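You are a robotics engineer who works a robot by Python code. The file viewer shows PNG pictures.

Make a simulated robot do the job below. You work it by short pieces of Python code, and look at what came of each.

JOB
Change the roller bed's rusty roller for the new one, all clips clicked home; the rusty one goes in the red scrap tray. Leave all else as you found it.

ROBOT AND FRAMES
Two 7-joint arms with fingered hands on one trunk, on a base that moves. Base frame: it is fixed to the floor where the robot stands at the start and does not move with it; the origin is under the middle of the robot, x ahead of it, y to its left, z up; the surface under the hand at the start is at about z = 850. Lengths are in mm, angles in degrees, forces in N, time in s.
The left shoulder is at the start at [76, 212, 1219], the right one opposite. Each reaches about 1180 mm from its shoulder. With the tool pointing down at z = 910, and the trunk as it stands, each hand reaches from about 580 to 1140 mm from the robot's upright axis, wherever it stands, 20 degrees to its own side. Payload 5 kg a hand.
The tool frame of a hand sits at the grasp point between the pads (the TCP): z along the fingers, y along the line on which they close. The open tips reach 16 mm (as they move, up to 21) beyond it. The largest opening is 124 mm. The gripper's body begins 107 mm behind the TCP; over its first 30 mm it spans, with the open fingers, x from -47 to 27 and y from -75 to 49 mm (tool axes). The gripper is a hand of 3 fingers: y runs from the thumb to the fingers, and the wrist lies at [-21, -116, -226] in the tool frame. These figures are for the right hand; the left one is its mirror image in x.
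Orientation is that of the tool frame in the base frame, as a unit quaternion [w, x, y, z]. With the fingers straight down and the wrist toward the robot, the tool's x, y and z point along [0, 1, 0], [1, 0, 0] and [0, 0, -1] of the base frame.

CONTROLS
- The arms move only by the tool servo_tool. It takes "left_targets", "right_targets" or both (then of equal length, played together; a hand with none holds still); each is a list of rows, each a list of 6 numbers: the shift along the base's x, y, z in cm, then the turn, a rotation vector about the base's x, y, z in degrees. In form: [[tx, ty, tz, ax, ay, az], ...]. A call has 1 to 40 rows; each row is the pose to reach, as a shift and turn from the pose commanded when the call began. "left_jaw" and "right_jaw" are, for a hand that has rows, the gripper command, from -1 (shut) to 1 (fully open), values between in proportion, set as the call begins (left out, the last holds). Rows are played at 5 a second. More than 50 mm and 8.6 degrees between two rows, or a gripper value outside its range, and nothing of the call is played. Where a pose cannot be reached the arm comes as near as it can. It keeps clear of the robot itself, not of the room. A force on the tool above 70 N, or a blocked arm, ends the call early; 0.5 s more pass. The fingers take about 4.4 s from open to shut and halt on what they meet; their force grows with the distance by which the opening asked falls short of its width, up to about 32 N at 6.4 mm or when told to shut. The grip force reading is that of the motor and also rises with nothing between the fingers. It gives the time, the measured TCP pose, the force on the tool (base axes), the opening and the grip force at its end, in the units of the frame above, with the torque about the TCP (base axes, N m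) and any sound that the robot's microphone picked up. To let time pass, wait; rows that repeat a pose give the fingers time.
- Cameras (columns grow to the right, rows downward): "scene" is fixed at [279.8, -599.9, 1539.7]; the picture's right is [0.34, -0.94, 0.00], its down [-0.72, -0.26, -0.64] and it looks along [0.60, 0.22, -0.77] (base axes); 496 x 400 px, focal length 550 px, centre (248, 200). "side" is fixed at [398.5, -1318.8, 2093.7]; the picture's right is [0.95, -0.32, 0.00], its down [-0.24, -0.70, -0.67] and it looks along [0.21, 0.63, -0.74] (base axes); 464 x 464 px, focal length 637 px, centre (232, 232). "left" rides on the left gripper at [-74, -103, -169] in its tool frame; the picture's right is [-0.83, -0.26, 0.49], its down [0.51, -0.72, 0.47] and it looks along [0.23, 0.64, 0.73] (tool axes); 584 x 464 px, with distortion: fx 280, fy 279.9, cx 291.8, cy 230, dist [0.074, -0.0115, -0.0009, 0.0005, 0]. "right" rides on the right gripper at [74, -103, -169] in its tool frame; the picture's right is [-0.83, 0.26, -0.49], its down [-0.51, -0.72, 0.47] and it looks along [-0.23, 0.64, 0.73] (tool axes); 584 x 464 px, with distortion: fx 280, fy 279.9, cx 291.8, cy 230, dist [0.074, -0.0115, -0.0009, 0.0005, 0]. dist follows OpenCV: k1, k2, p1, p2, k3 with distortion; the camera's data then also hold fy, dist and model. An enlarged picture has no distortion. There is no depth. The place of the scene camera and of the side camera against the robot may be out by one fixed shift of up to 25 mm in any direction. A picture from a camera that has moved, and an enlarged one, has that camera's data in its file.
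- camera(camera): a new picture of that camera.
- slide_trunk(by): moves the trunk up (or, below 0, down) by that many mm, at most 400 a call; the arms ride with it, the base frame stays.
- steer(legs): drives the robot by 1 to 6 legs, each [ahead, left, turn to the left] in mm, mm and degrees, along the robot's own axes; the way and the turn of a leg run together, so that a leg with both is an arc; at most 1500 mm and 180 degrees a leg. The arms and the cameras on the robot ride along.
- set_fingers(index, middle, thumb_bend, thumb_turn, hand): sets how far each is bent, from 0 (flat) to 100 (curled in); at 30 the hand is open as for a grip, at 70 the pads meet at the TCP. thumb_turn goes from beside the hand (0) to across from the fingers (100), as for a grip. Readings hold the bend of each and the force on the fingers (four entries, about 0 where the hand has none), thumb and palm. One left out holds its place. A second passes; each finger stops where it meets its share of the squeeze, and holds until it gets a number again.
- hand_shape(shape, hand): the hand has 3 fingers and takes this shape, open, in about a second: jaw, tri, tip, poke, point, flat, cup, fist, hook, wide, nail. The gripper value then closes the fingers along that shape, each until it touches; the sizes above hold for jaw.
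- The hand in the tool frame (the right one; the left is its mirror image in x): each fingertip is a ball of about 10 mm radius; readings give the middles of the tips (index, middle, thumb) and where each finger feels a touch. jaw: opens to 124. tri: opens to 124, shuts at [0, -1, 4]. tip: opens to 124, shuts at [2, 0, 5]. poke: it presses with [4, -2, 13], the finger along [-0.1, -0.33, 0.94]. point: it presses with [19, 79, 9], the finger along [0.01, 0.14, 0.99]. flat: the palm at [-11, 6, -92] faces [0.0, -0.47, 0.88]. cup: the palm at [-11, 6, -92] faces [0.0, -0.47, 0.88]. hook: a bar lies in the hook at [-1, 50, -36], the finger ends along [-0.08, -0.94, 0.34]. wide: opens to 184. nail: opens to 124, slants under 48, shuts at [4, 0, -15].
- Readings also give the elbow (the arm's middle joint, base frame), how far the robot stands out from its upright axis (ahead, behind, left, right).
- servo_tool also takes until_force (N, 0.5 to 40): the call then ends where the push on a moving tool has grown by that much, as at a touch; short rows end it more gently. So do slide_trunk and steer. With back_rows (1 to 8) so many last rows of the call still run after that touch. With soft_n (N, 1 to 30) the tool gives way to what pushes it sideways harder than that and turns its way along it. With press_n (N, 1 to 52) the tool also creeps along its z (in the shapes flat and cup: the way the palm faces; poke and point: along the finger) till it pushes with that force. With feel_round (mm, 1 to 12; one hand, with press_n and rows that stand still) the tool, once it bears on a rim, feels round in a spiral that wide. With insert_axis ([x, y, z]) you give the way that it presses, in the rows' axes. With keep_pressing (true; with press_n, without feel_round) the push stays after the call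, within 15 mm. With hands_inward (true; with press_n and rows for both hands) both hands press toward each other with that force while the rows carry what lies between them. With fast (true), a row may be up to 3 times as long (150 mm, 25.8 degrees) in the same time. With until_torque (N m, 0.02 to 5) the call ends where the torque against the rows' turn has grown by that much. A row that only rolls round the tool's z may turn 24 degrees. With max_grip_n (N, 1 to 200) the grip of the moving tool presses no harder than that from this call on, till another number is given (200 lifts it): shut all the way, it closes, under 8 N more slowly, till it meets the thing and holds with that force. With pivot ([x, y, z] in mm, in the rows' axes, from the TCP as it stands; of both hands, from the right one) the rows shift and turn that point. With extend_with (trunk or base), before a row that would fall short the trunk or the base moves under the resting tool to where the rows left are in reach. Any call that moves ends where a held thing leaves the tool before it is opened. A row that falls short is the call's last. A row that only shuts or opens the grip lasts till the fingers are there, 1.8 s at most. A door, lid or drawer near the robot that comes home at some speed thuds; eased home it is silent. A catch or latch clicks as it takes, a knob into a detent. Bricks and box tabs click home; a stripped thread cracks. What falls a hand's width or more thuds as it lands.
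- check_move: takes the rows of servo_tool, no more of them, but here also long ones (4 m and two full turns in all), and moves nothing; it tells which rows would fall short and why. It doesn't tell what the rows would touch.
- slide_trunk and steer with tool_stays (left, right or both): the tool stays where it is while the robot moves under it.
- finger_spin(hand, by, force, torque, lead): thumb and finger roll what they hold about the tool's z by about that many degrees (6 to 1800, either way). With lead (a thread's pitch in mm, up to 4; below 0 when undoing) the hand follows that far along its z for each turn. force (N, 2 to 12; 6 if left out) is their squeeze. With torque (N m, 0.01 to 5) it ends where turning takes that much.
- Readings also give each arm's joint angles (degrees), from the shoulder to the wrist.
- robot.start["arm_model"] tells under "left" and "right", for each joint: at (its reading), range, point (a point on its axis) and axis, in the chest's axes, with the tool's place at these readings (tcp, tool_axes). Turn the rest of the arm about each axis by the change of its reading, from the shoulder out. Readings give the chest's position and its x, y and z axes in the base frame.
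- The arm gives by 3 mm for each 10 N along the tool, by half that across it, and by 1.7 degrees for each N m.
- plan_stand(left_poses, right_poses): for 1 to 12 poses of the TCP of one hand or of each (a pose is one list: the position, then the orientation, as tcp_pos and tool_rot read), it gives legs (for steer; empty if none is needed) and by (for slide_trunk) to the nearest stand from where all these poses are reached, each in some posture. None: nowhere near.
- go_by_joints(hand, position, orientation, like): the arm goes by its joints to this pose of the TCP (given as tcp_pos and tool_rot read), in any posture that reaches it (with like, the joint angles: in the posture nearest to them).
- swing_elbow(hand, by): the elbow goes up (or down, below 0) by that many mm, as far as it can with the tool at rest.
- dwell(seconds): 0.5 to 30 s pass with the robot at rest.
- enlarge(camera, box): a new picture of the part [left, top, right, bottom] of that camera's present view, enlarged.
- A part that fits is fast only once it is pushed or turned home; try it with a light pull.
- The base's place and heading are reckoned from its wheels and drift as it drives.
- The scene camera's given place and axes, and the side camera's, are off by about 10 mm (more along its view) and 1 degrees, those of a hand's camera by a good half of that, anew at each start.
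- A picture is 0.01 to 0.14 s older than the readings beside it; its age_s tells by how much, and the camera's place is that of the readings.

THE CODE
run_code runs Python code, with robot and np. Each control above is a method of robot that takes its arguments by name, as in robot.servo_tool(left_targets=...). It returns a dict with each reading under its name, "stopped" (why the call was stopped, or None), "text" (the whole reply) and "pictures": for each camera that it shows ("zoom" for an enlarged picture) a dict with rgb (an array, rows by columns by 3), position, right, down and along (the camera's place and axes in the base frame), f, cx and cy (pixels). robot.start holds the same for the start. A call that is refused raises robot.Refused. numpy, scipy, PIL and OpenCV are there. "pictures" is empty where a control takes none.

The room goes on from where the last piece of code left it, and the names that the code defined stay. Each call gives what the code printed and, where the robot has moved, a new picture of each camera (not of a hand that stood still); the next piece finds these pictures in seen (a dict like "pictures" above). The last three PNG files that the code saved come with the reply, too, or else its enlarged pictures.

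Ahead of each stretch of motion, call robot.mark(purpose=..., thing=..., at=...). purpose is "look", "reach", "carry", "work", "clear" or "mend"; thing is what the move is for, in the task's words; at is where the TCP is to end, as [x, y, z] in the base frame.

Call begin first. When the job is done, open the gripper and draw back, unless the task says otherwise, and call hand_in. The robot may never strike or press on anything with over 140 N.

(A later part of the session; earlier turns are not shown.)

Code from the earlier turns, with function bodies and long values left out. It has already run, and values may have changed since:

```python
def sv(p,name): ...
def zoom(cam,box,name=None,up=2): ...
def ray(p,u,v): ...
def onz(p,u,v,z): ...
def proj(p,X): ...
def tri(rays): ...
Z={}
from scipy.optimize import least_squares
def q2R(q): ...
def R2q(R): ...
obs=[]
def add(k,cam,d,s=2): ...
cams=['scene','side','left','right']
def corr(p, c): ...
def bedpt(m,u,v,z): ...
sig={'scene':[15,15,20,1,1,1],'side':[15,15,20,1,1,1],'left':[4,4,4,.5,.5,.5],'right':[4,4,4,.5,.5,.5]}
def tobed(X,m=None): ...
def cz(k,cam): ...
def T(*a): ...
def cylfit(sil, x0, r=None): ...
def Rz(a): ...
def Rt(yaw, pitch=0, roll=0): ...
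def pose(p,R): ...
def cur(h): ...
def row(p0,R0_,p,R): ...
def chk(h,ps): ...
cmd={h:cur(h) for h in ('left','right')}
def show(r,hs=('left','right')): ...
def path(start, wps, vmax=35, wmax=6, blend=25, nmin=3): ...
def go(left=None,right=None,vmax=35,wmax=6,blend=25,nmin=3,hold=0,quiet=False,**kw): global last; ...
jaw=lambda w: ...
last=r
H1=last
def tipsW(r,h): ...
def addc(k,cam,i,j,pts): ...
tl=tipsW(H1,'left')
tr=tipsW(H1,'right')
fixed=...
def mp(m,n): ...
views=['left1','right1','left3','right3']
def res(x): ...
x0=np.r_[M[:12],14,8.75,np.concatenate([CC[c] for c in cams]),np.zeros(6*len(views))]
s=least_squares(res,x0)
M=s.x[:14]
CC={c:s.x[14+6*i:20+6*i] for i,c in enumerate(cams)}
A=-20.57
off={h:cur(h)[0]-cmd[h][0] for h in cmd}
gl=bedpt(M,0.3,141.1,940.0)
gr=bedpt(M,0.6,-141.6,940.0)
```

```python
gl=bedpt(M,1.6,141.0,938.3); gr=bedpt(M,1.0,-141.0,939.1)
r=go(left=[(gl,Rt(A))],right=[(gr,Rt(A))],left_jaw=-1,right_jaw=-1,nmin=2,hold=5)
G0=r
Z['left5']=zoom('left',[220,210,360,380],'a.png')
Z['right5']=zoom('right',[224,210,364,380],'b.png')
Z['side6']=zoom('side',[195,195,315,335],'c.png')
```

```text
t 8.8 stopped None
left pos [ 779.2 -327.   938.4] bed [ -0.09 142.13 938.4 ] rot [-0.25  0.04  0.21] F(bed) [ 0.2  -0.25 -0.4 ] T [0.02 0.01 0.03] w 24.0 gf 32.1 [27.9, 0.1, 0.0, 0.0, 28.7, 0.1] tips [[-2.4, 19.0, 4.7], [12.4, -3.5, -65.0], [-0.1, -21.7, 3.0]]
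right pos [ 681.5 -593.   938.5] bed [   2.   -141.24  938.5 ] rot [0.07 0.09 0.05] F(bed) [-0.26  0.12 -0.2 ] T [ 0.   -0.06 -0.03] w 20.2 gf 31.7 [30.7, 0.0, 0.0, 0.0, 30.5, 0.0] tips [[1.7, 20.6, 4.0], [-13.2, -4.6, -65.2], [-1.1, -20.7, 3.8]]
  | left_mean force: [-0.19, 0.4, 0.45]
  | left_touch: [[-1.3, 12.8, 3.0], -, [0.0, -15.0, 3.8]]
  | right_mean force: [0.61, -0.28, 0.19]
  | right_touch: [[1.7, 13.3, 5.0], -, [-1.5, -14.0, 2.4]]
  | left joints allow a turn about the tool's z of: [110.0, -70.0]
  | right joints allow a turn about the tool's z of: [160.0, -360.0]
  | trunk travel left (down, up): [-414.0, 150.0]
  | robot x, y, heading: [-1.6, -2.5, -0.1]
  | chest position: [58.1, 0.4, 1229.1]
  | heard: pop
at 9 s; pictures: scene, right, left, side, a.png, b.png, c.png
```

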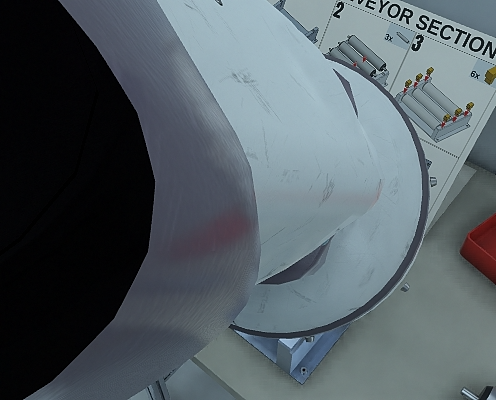

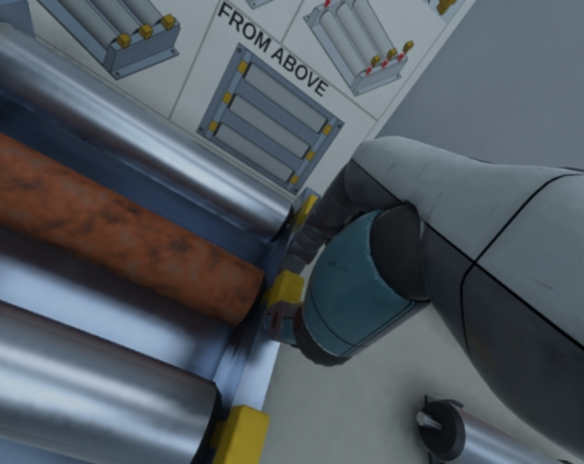

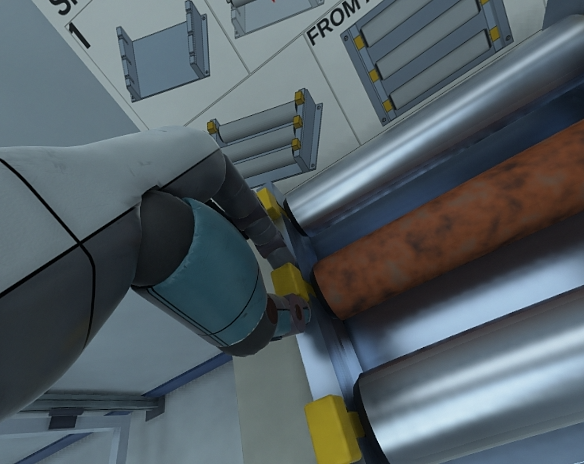

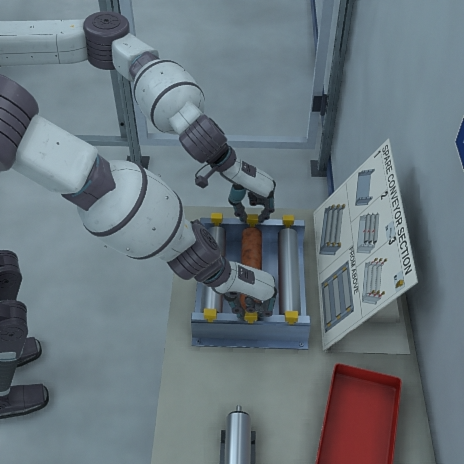

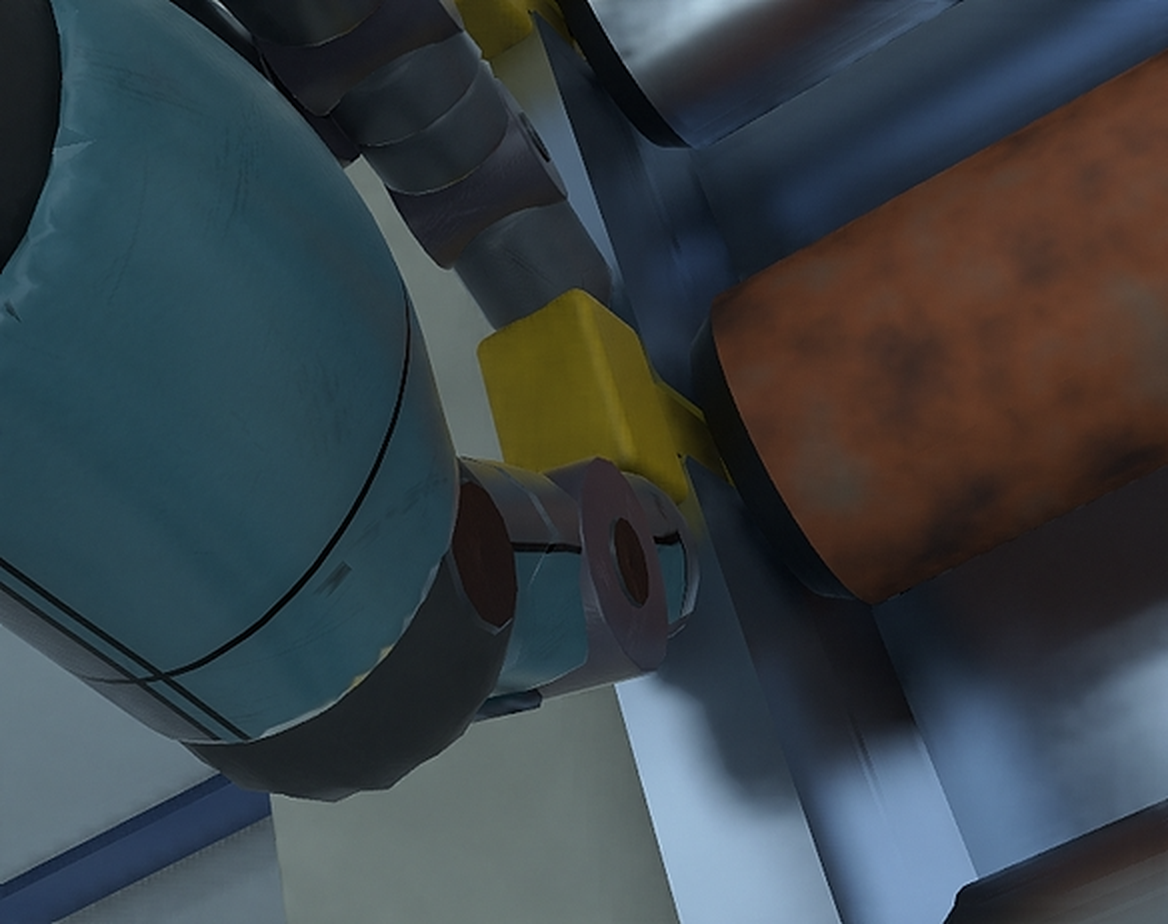

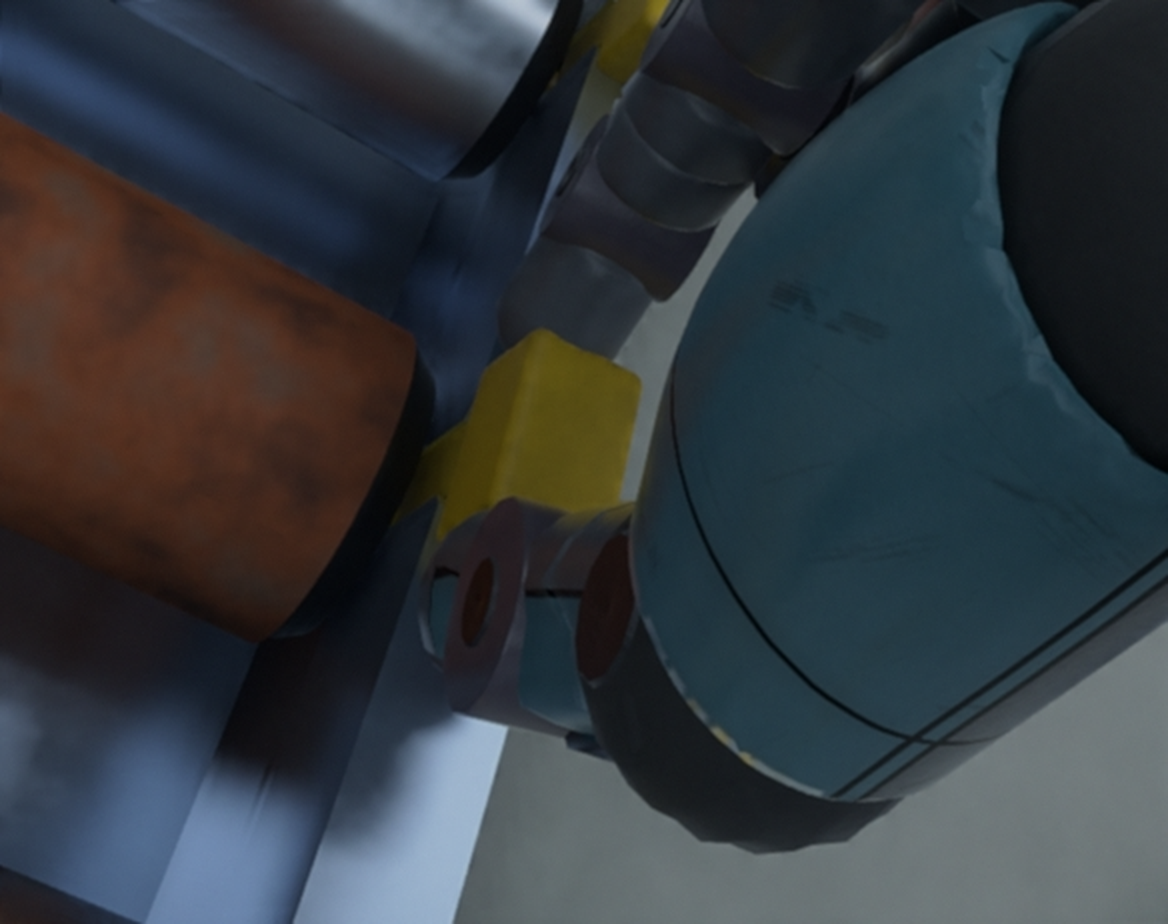

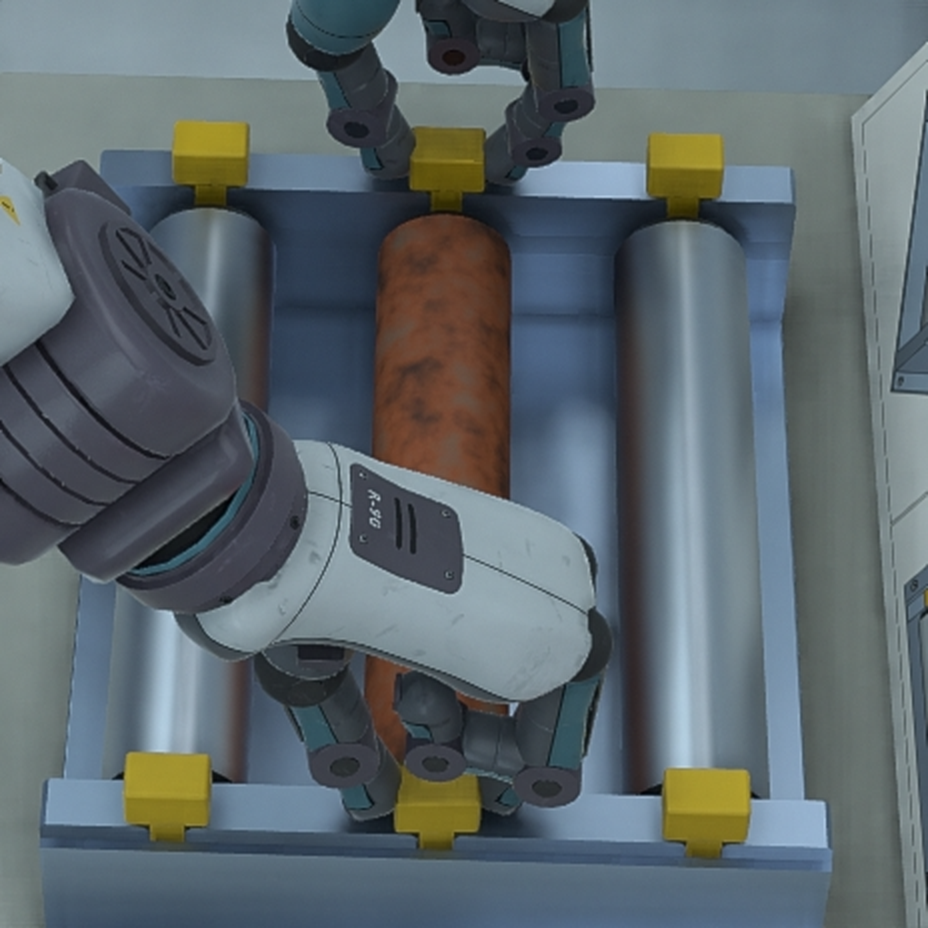

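```python
up=lambda h,dz:(cmd[h][0]+[0,0,dz],cmd[h][1])
robot.mark(purpose='work',thing="pull the two clips out of their slots",at=[float(a) for a in gr+[0,0,35]])
r=go(left=[up('left',9)],right=[up('right',9)],vmax=2.5,max_grip_n=18)
Z['left6']=zoom('left',[220,210,360,380],'a.png')
Z['right6']=zoom('right',[224,210,364,380],'b.png')
Z['side7']=zoom('side',[195,195,315,335],'c.png')
```

```text
t 10.3 stopped None
left pos [ 779.9 -328.5  946.9] bed [  1.09 140.97 946.9 ] rot [-0.07 -0.09  0.11] F(bed) [-0.5  -0.08 -0.6 ] T [ 0.03  0.03 -0.01] w 24.2 gf 17.8 [16.5, 0.0, 0.0, 0.1, 16.9, 0.0] tips [[-1.9, 20.3, 3.8], [13.1, -4.0, -71.1], [0.6, -21.7, 2.6]]
right pos [ 680.4 -592.3  948.5] bed [   0.73 -140.97  948.5 ] rot [ 0.04  0.25 -0.05] F(bed) [ 0.48 -0.99  1.2 ] T [-0.03  0.03 -0.08] w 19.8 gf 17.6 [16.5, 0.0, 0.0, 0.1, 14.3, 0.0] tips [[3.2, 20.1, 5.2], [-13.0, -2.3, -71.7], [-0.2, -22.1, 2.9]]
  | left_touch: [[-2.5, 13.6, 5.3], -, [0.0, -14.2, 2.7]]
  | right_touch: [[3.3, 12.7, 5.8], -, [0.7, -14.8, 7.6]]
  | left joints allow a turn about the tool's z of: [110.0, -70.0]
  | right joints allow a turn about the tool's z of: [160.0, -360.0]
  | trunk travel left (down, up): [-414.0, 150.0]
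  | robot x, y, heading: [-1.6, -2.5, -0.1]
  | chest position: [58.2, 0.5, 1229.1]
  | heard: pop
at 10 s; pictures: scene, right, left, side, a.png, b.png, c.png
```

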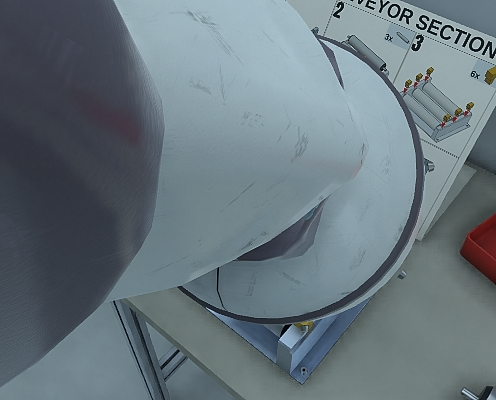

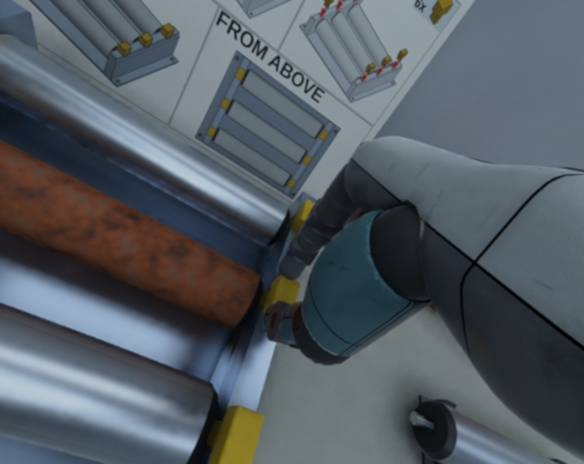

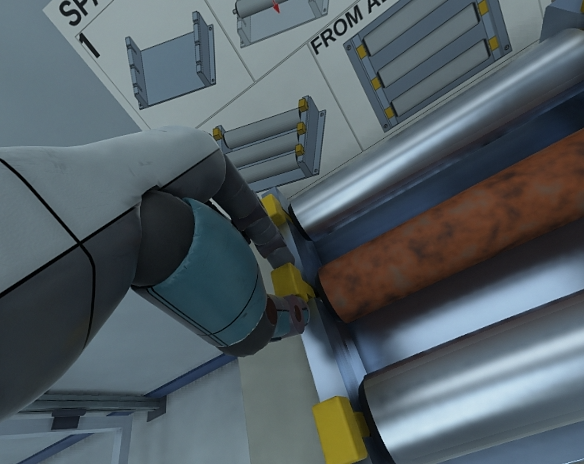

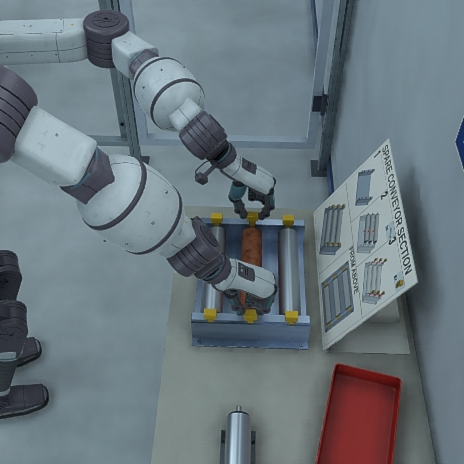

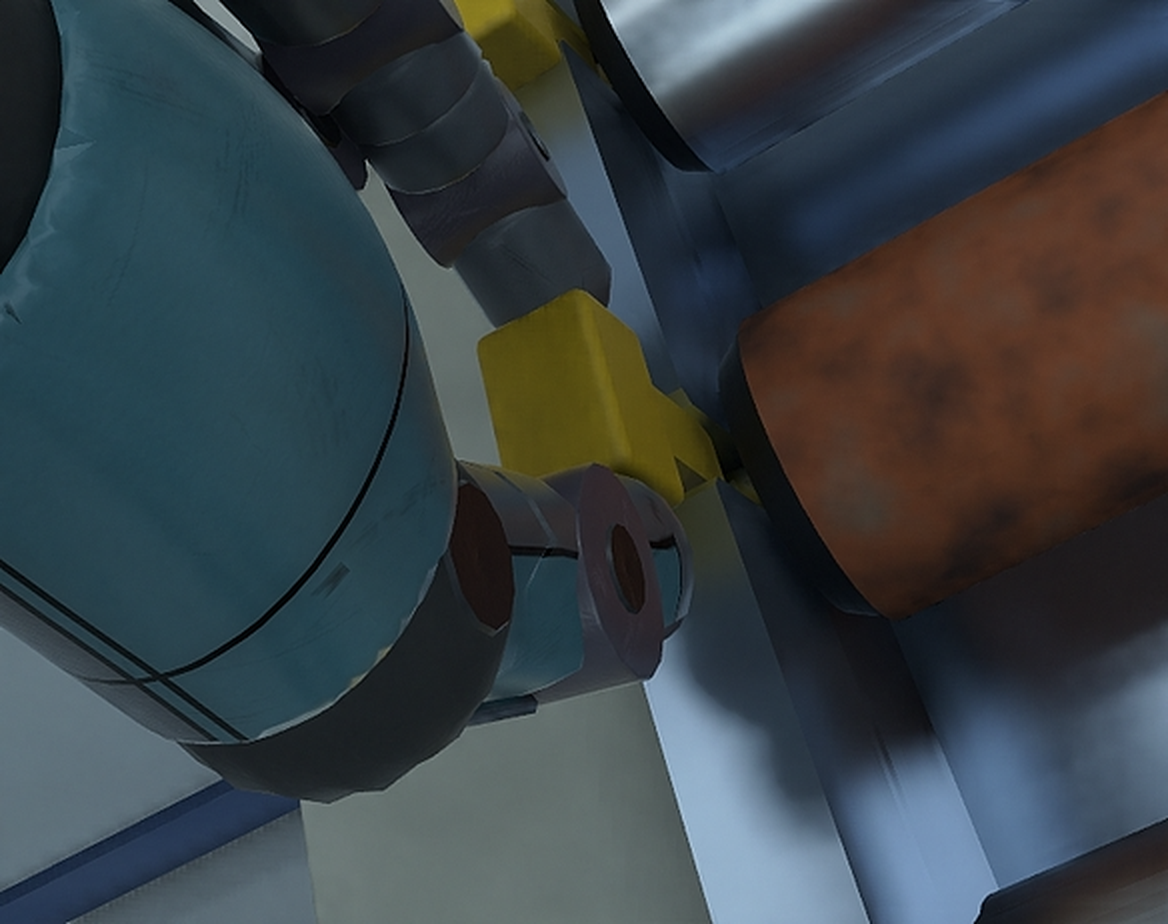

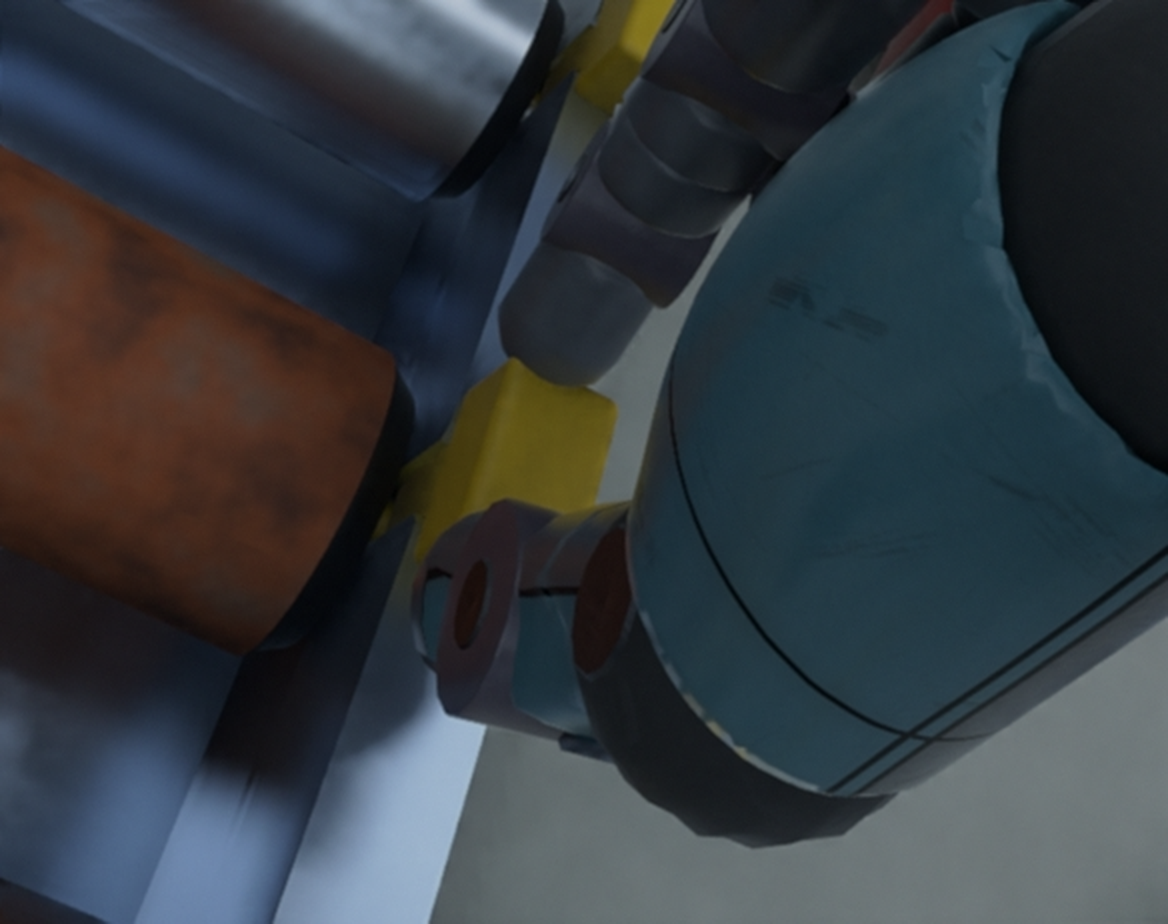

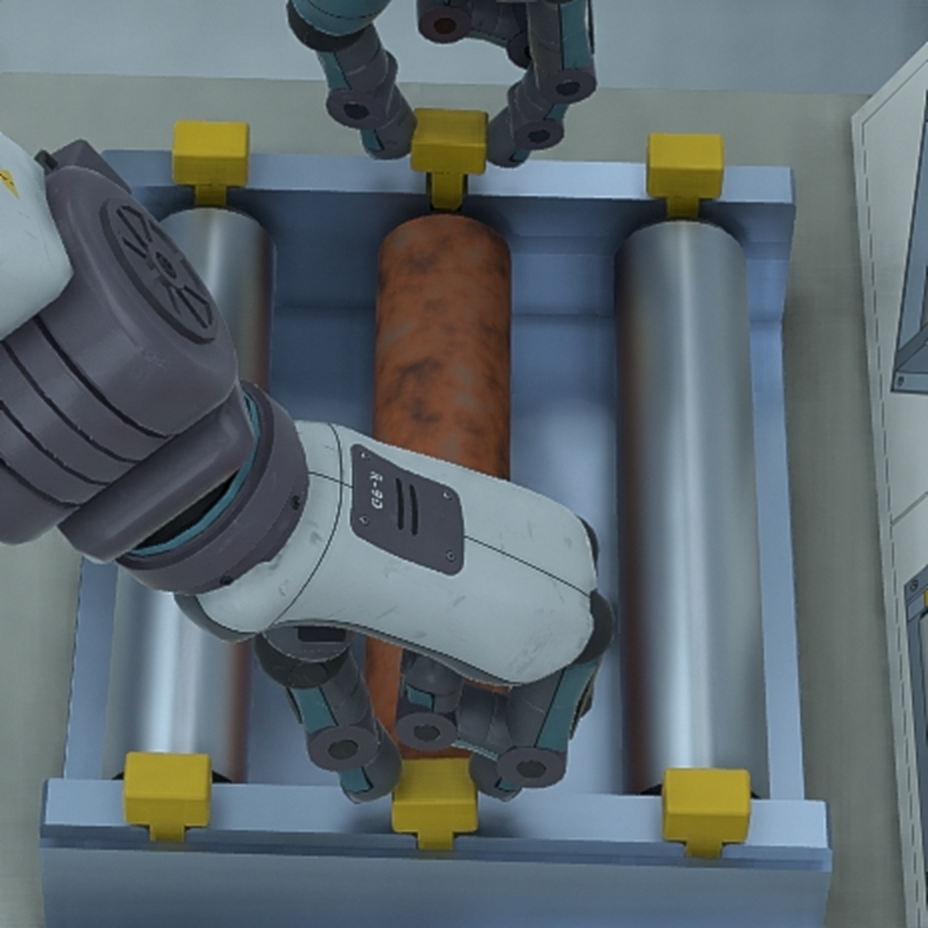

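```python
G1=last
Z['side8']=zoom('side',[213,280,290,340],'a.png')
Z['side9']=zoom('side',[213,190,290,250],'b.png')
Z['left7']=zoom('left',[260,245,340,320],'c.png')
```

```text
at 10 s; pictures: a.png, b.png, c.png
```

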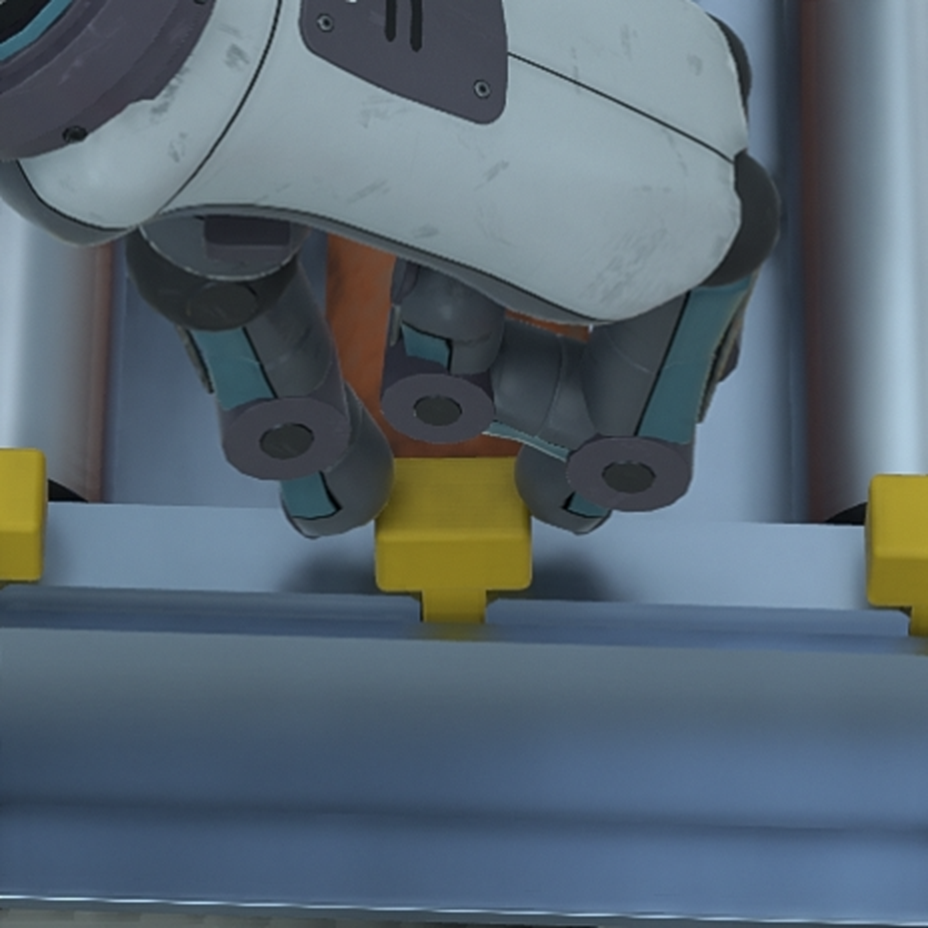

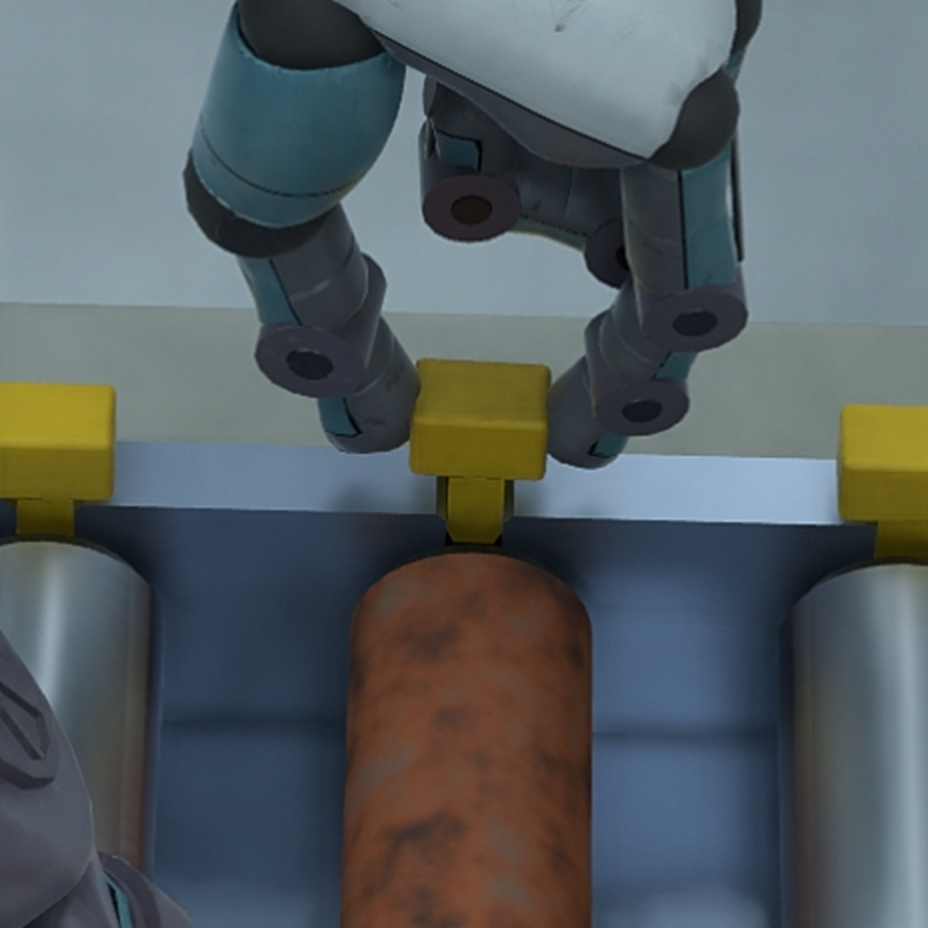

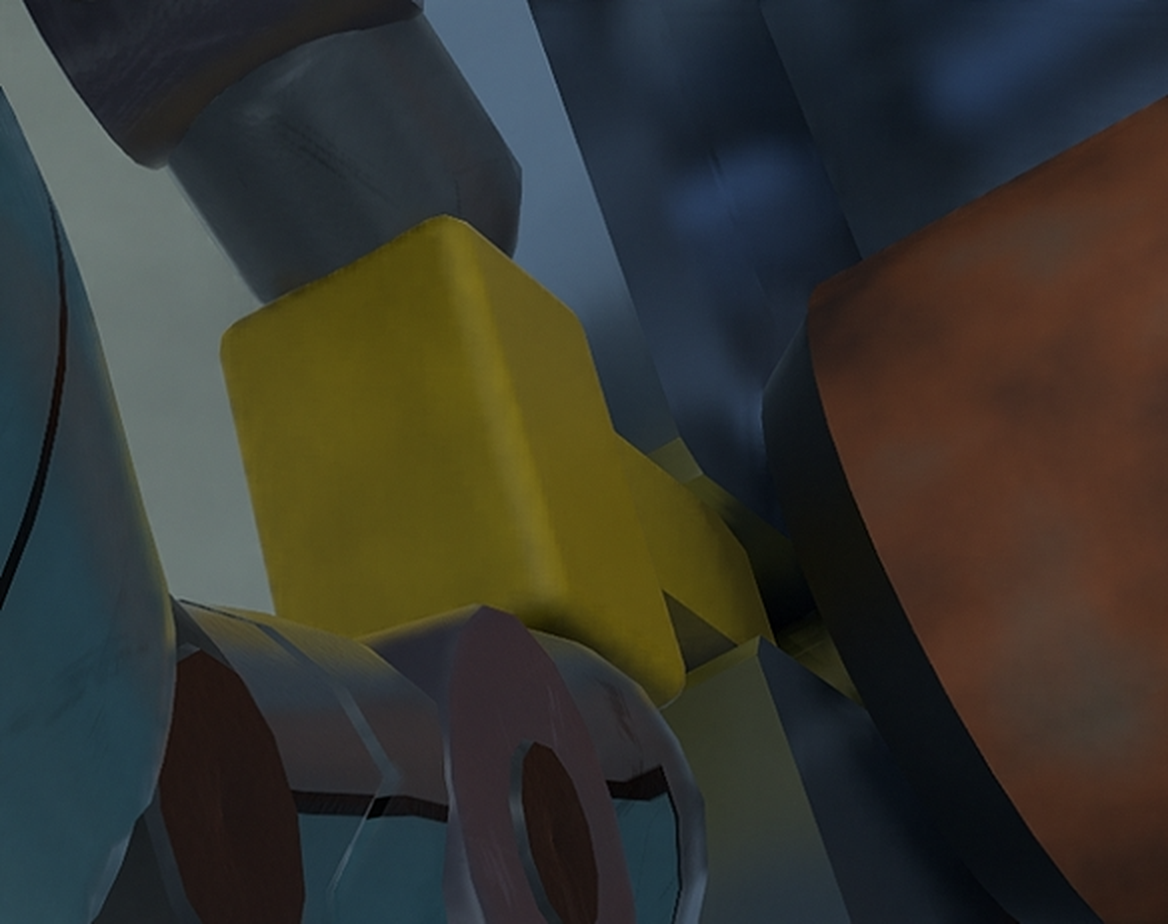

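```python
gr=bedpt(M,1.0,-142.0,938.0)
robot.mark(purpose='mend',thing="the right clip, grip anew after a slip",at=[float(a) for a in gr])
r=go(right=[cmd['right']],right_jaw=jaw(36),nmin=1,quiet=True)
r=go(right=[(gr,Rt(A-2.5))],vmax=4,until_force=4)
Z['right8']=zoom('right',[224,210,364,380],'b.png')
Z['side10']=zoom('side',[213,280,290,340],'a.png')
import os
os.remove('c.png')
```

```text
t 13.2 stopped None
right pos [ 679.9 -593.5  938. ] bed [   0.68 -142.27  938.  ] rot [ 0.04  0.25 -2.53] F(bed) [ 0.44 -0.05  0.9 ] T [-0.01 -0.03 -0.01] w 38.7 gf 0.0 [0.5, 0.0, 0.0, 0.0, 0.0, 0.0] tips [[2.2, 28.5, 5.3], [-13.8, -3.7, -56.8], [0.5, -28.8, 3.6]]
  | left_touch: [[-2.5, 14.2, 5.0], -, [0.0, -14.0, 3.2]]
  | right_touch: [[3.7, 30.6, 16.1], -, -]
  | right joints allow a turn about the tool's z of: [160.0, -360.0]
  | trunk travel left (down, up): [-414.0, 150.0]
  | robot x, y, heading: [-1.6, -2.5, -0.1]
  | chest position: [58.1, 0.3, 1229.1]
at 13 s; pictures: scene, right, side, b.png, a.png
```

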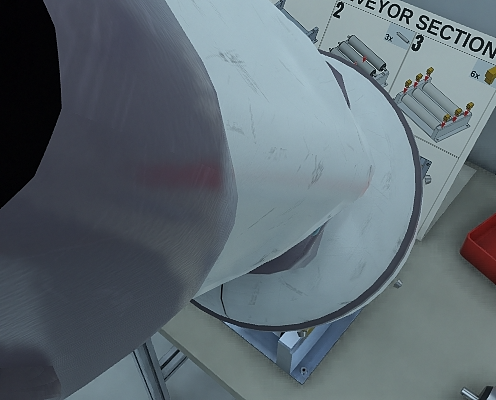

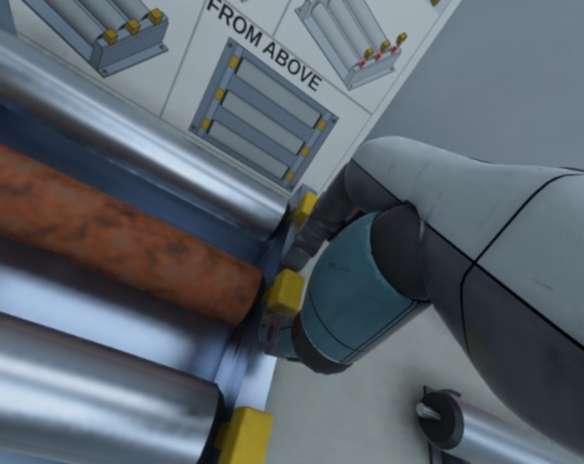

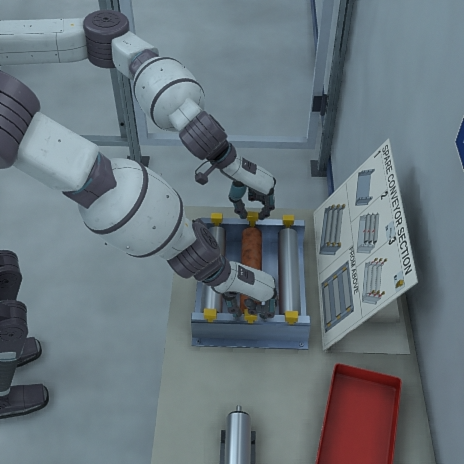

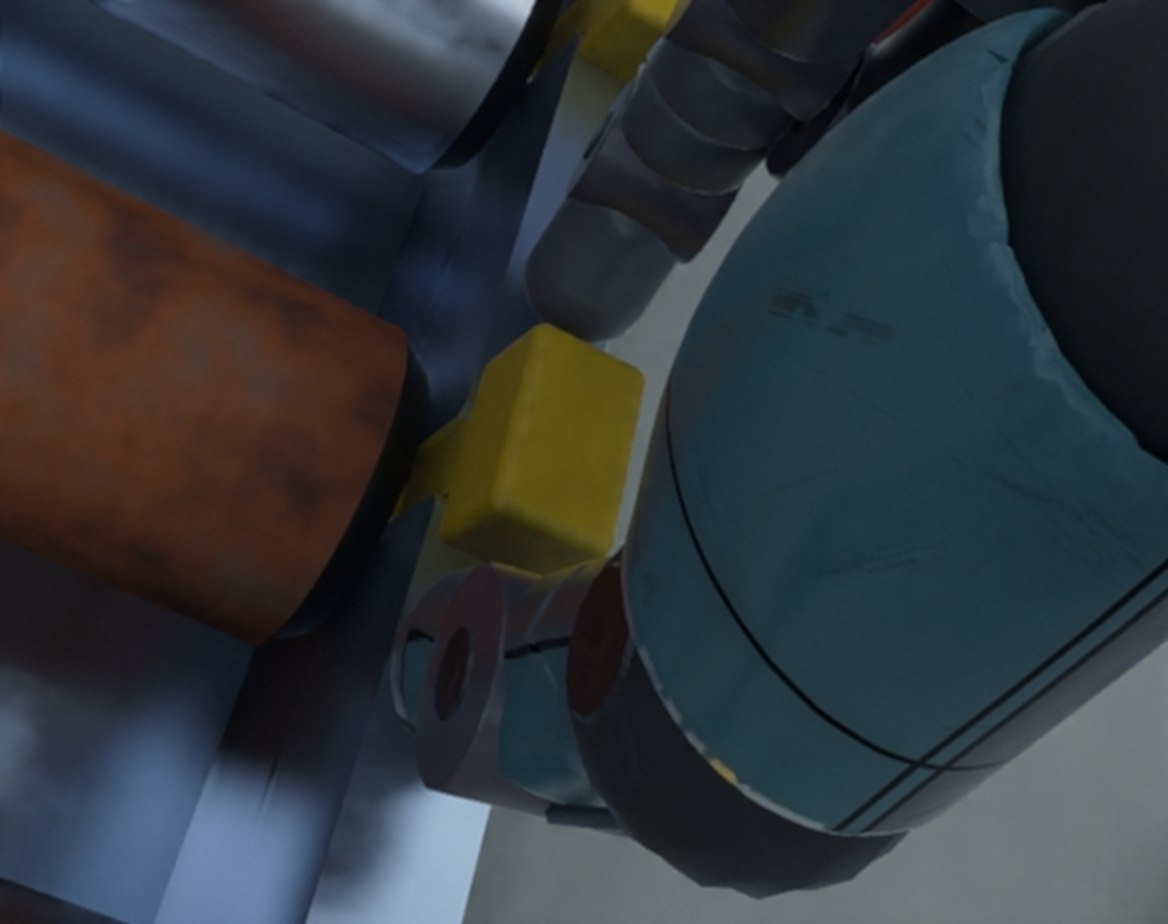

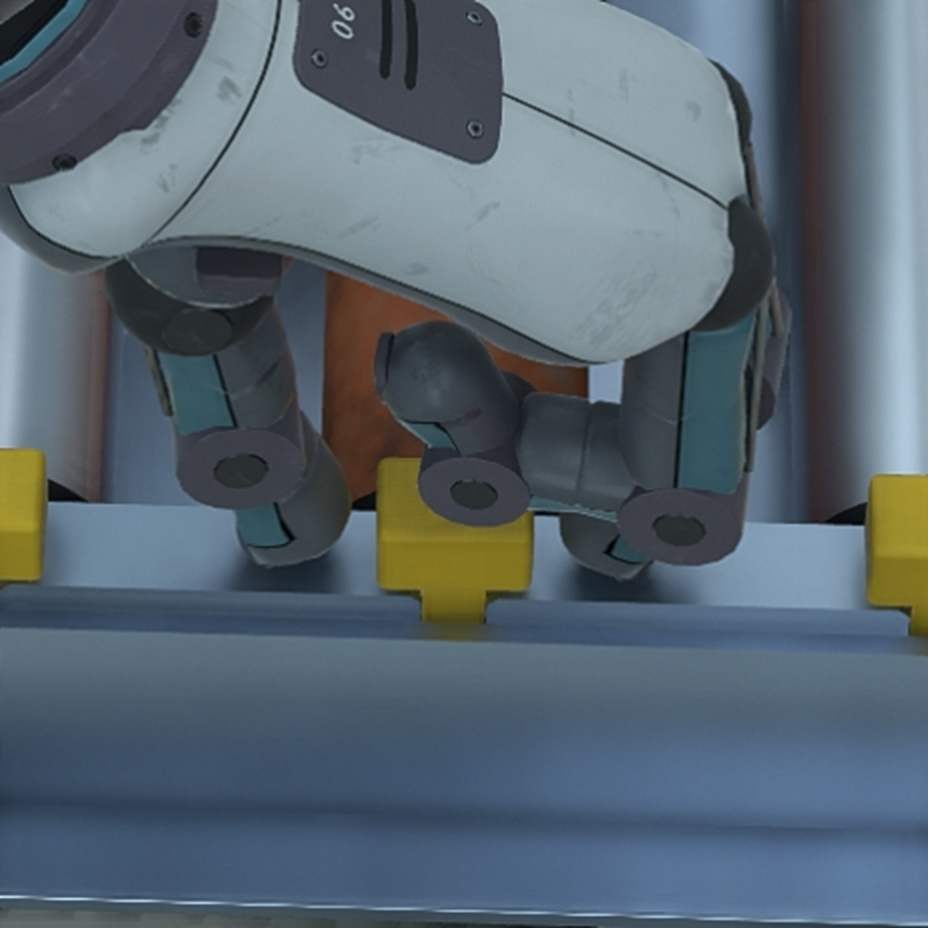

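```python
gr=bedpt(M,0.8,-142.0,938.4)
r=go(right=[(gr,Rt(A-2.5))],right_jaw=-1,max_grip_n=12,nmin=1,hold=4)
G2=r
Z['right9']=zoom('right',[224,210,364,380],'a.png')
robot.mark(purpose='work',thing="pull the two clips out of their slots",at=[float(a) for a in gr+[0,0,35]])
r=go(right=[up('right',5)],vmax=2.5,until_force=12)
Z['right10']=zoom('right',[224,210,364,380],'b.png')
Z['side11']=zoom('side',[213,280,290,340],'c.png')
```

```text
t 15.4 stopped None
right pos [ 679.7 -593.   938. ] bed [   0.32 -141.87  938.  ] rot [ 0.04  0.25 -2.53] F(bed) [-0.63 -0.88  0.3 ] T [-0.01 -0.    0.02] w 26.5 gf 12.0 [10.8, 0.1, 0.1, 0.1, 11.4, 0.0] tips [[2.5, 22.6, 4.5], [-12.6, -3.6, -69.7], [0.2, -20.7, 2.8]]
  | left_mean force: [-0.02, 0.24, -0.07]
  | left_touch: [[-1.9, 13.9, 4.9], -, [-0.2, -14.9, 3.3]]
  | right_mean force: [-0.41, 0.46, 0.2]
  | right_touch: [[2.0, 15.0, 5.4], -, [1.6, -12.6, 3.4]]
  | right joints allow a turn about the tool's z of: [160.0, -360.0]
  | trunk travel left (down, up): [-414.0, 150.0]
  | robot x, y, heading: [-1.6, -2.5, -0.1]
  | chest position: [58.0, 0.5, 1229.1]
t 16.3 stopped None
right pos [ 679.8 -593.3  943. ] bed [   0.52 -142.12  943.  ] rot [ 0.04  0.25 -2.53] F(bed) [-0.39  0.18  0.1 ] T [ 0.04 -0.05  0.02] w 26.5 gf 12.0 [11.0, 0.0, 0.1, 0.1, 11.0, 0.1] tips [[2.5, 22.6, 4.5], [-12.3, -2.7, -69.8], [0.2, -20.7, 2.8]]
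  | left_touch: [[-2.4, 14.4, 5.4], -, [0.4, -14.0, 3.2]]
  | right_touch: [[0.9, 14.9, 3.9], -, [0.7, -12.7, 2.6]]
  | right joints allow a turn about the tool's z of: [160.0, -360.0]
  | trunk travel left (down, up): [-414.0, 150.0]
  | robot x, y, heading: [-1.6, -2.5, -0.1]
  | chest position: [57.7, 0.2, 1229.2]
at 16 s; pictures: scene, right, side, a.png, b.png, c.png
```

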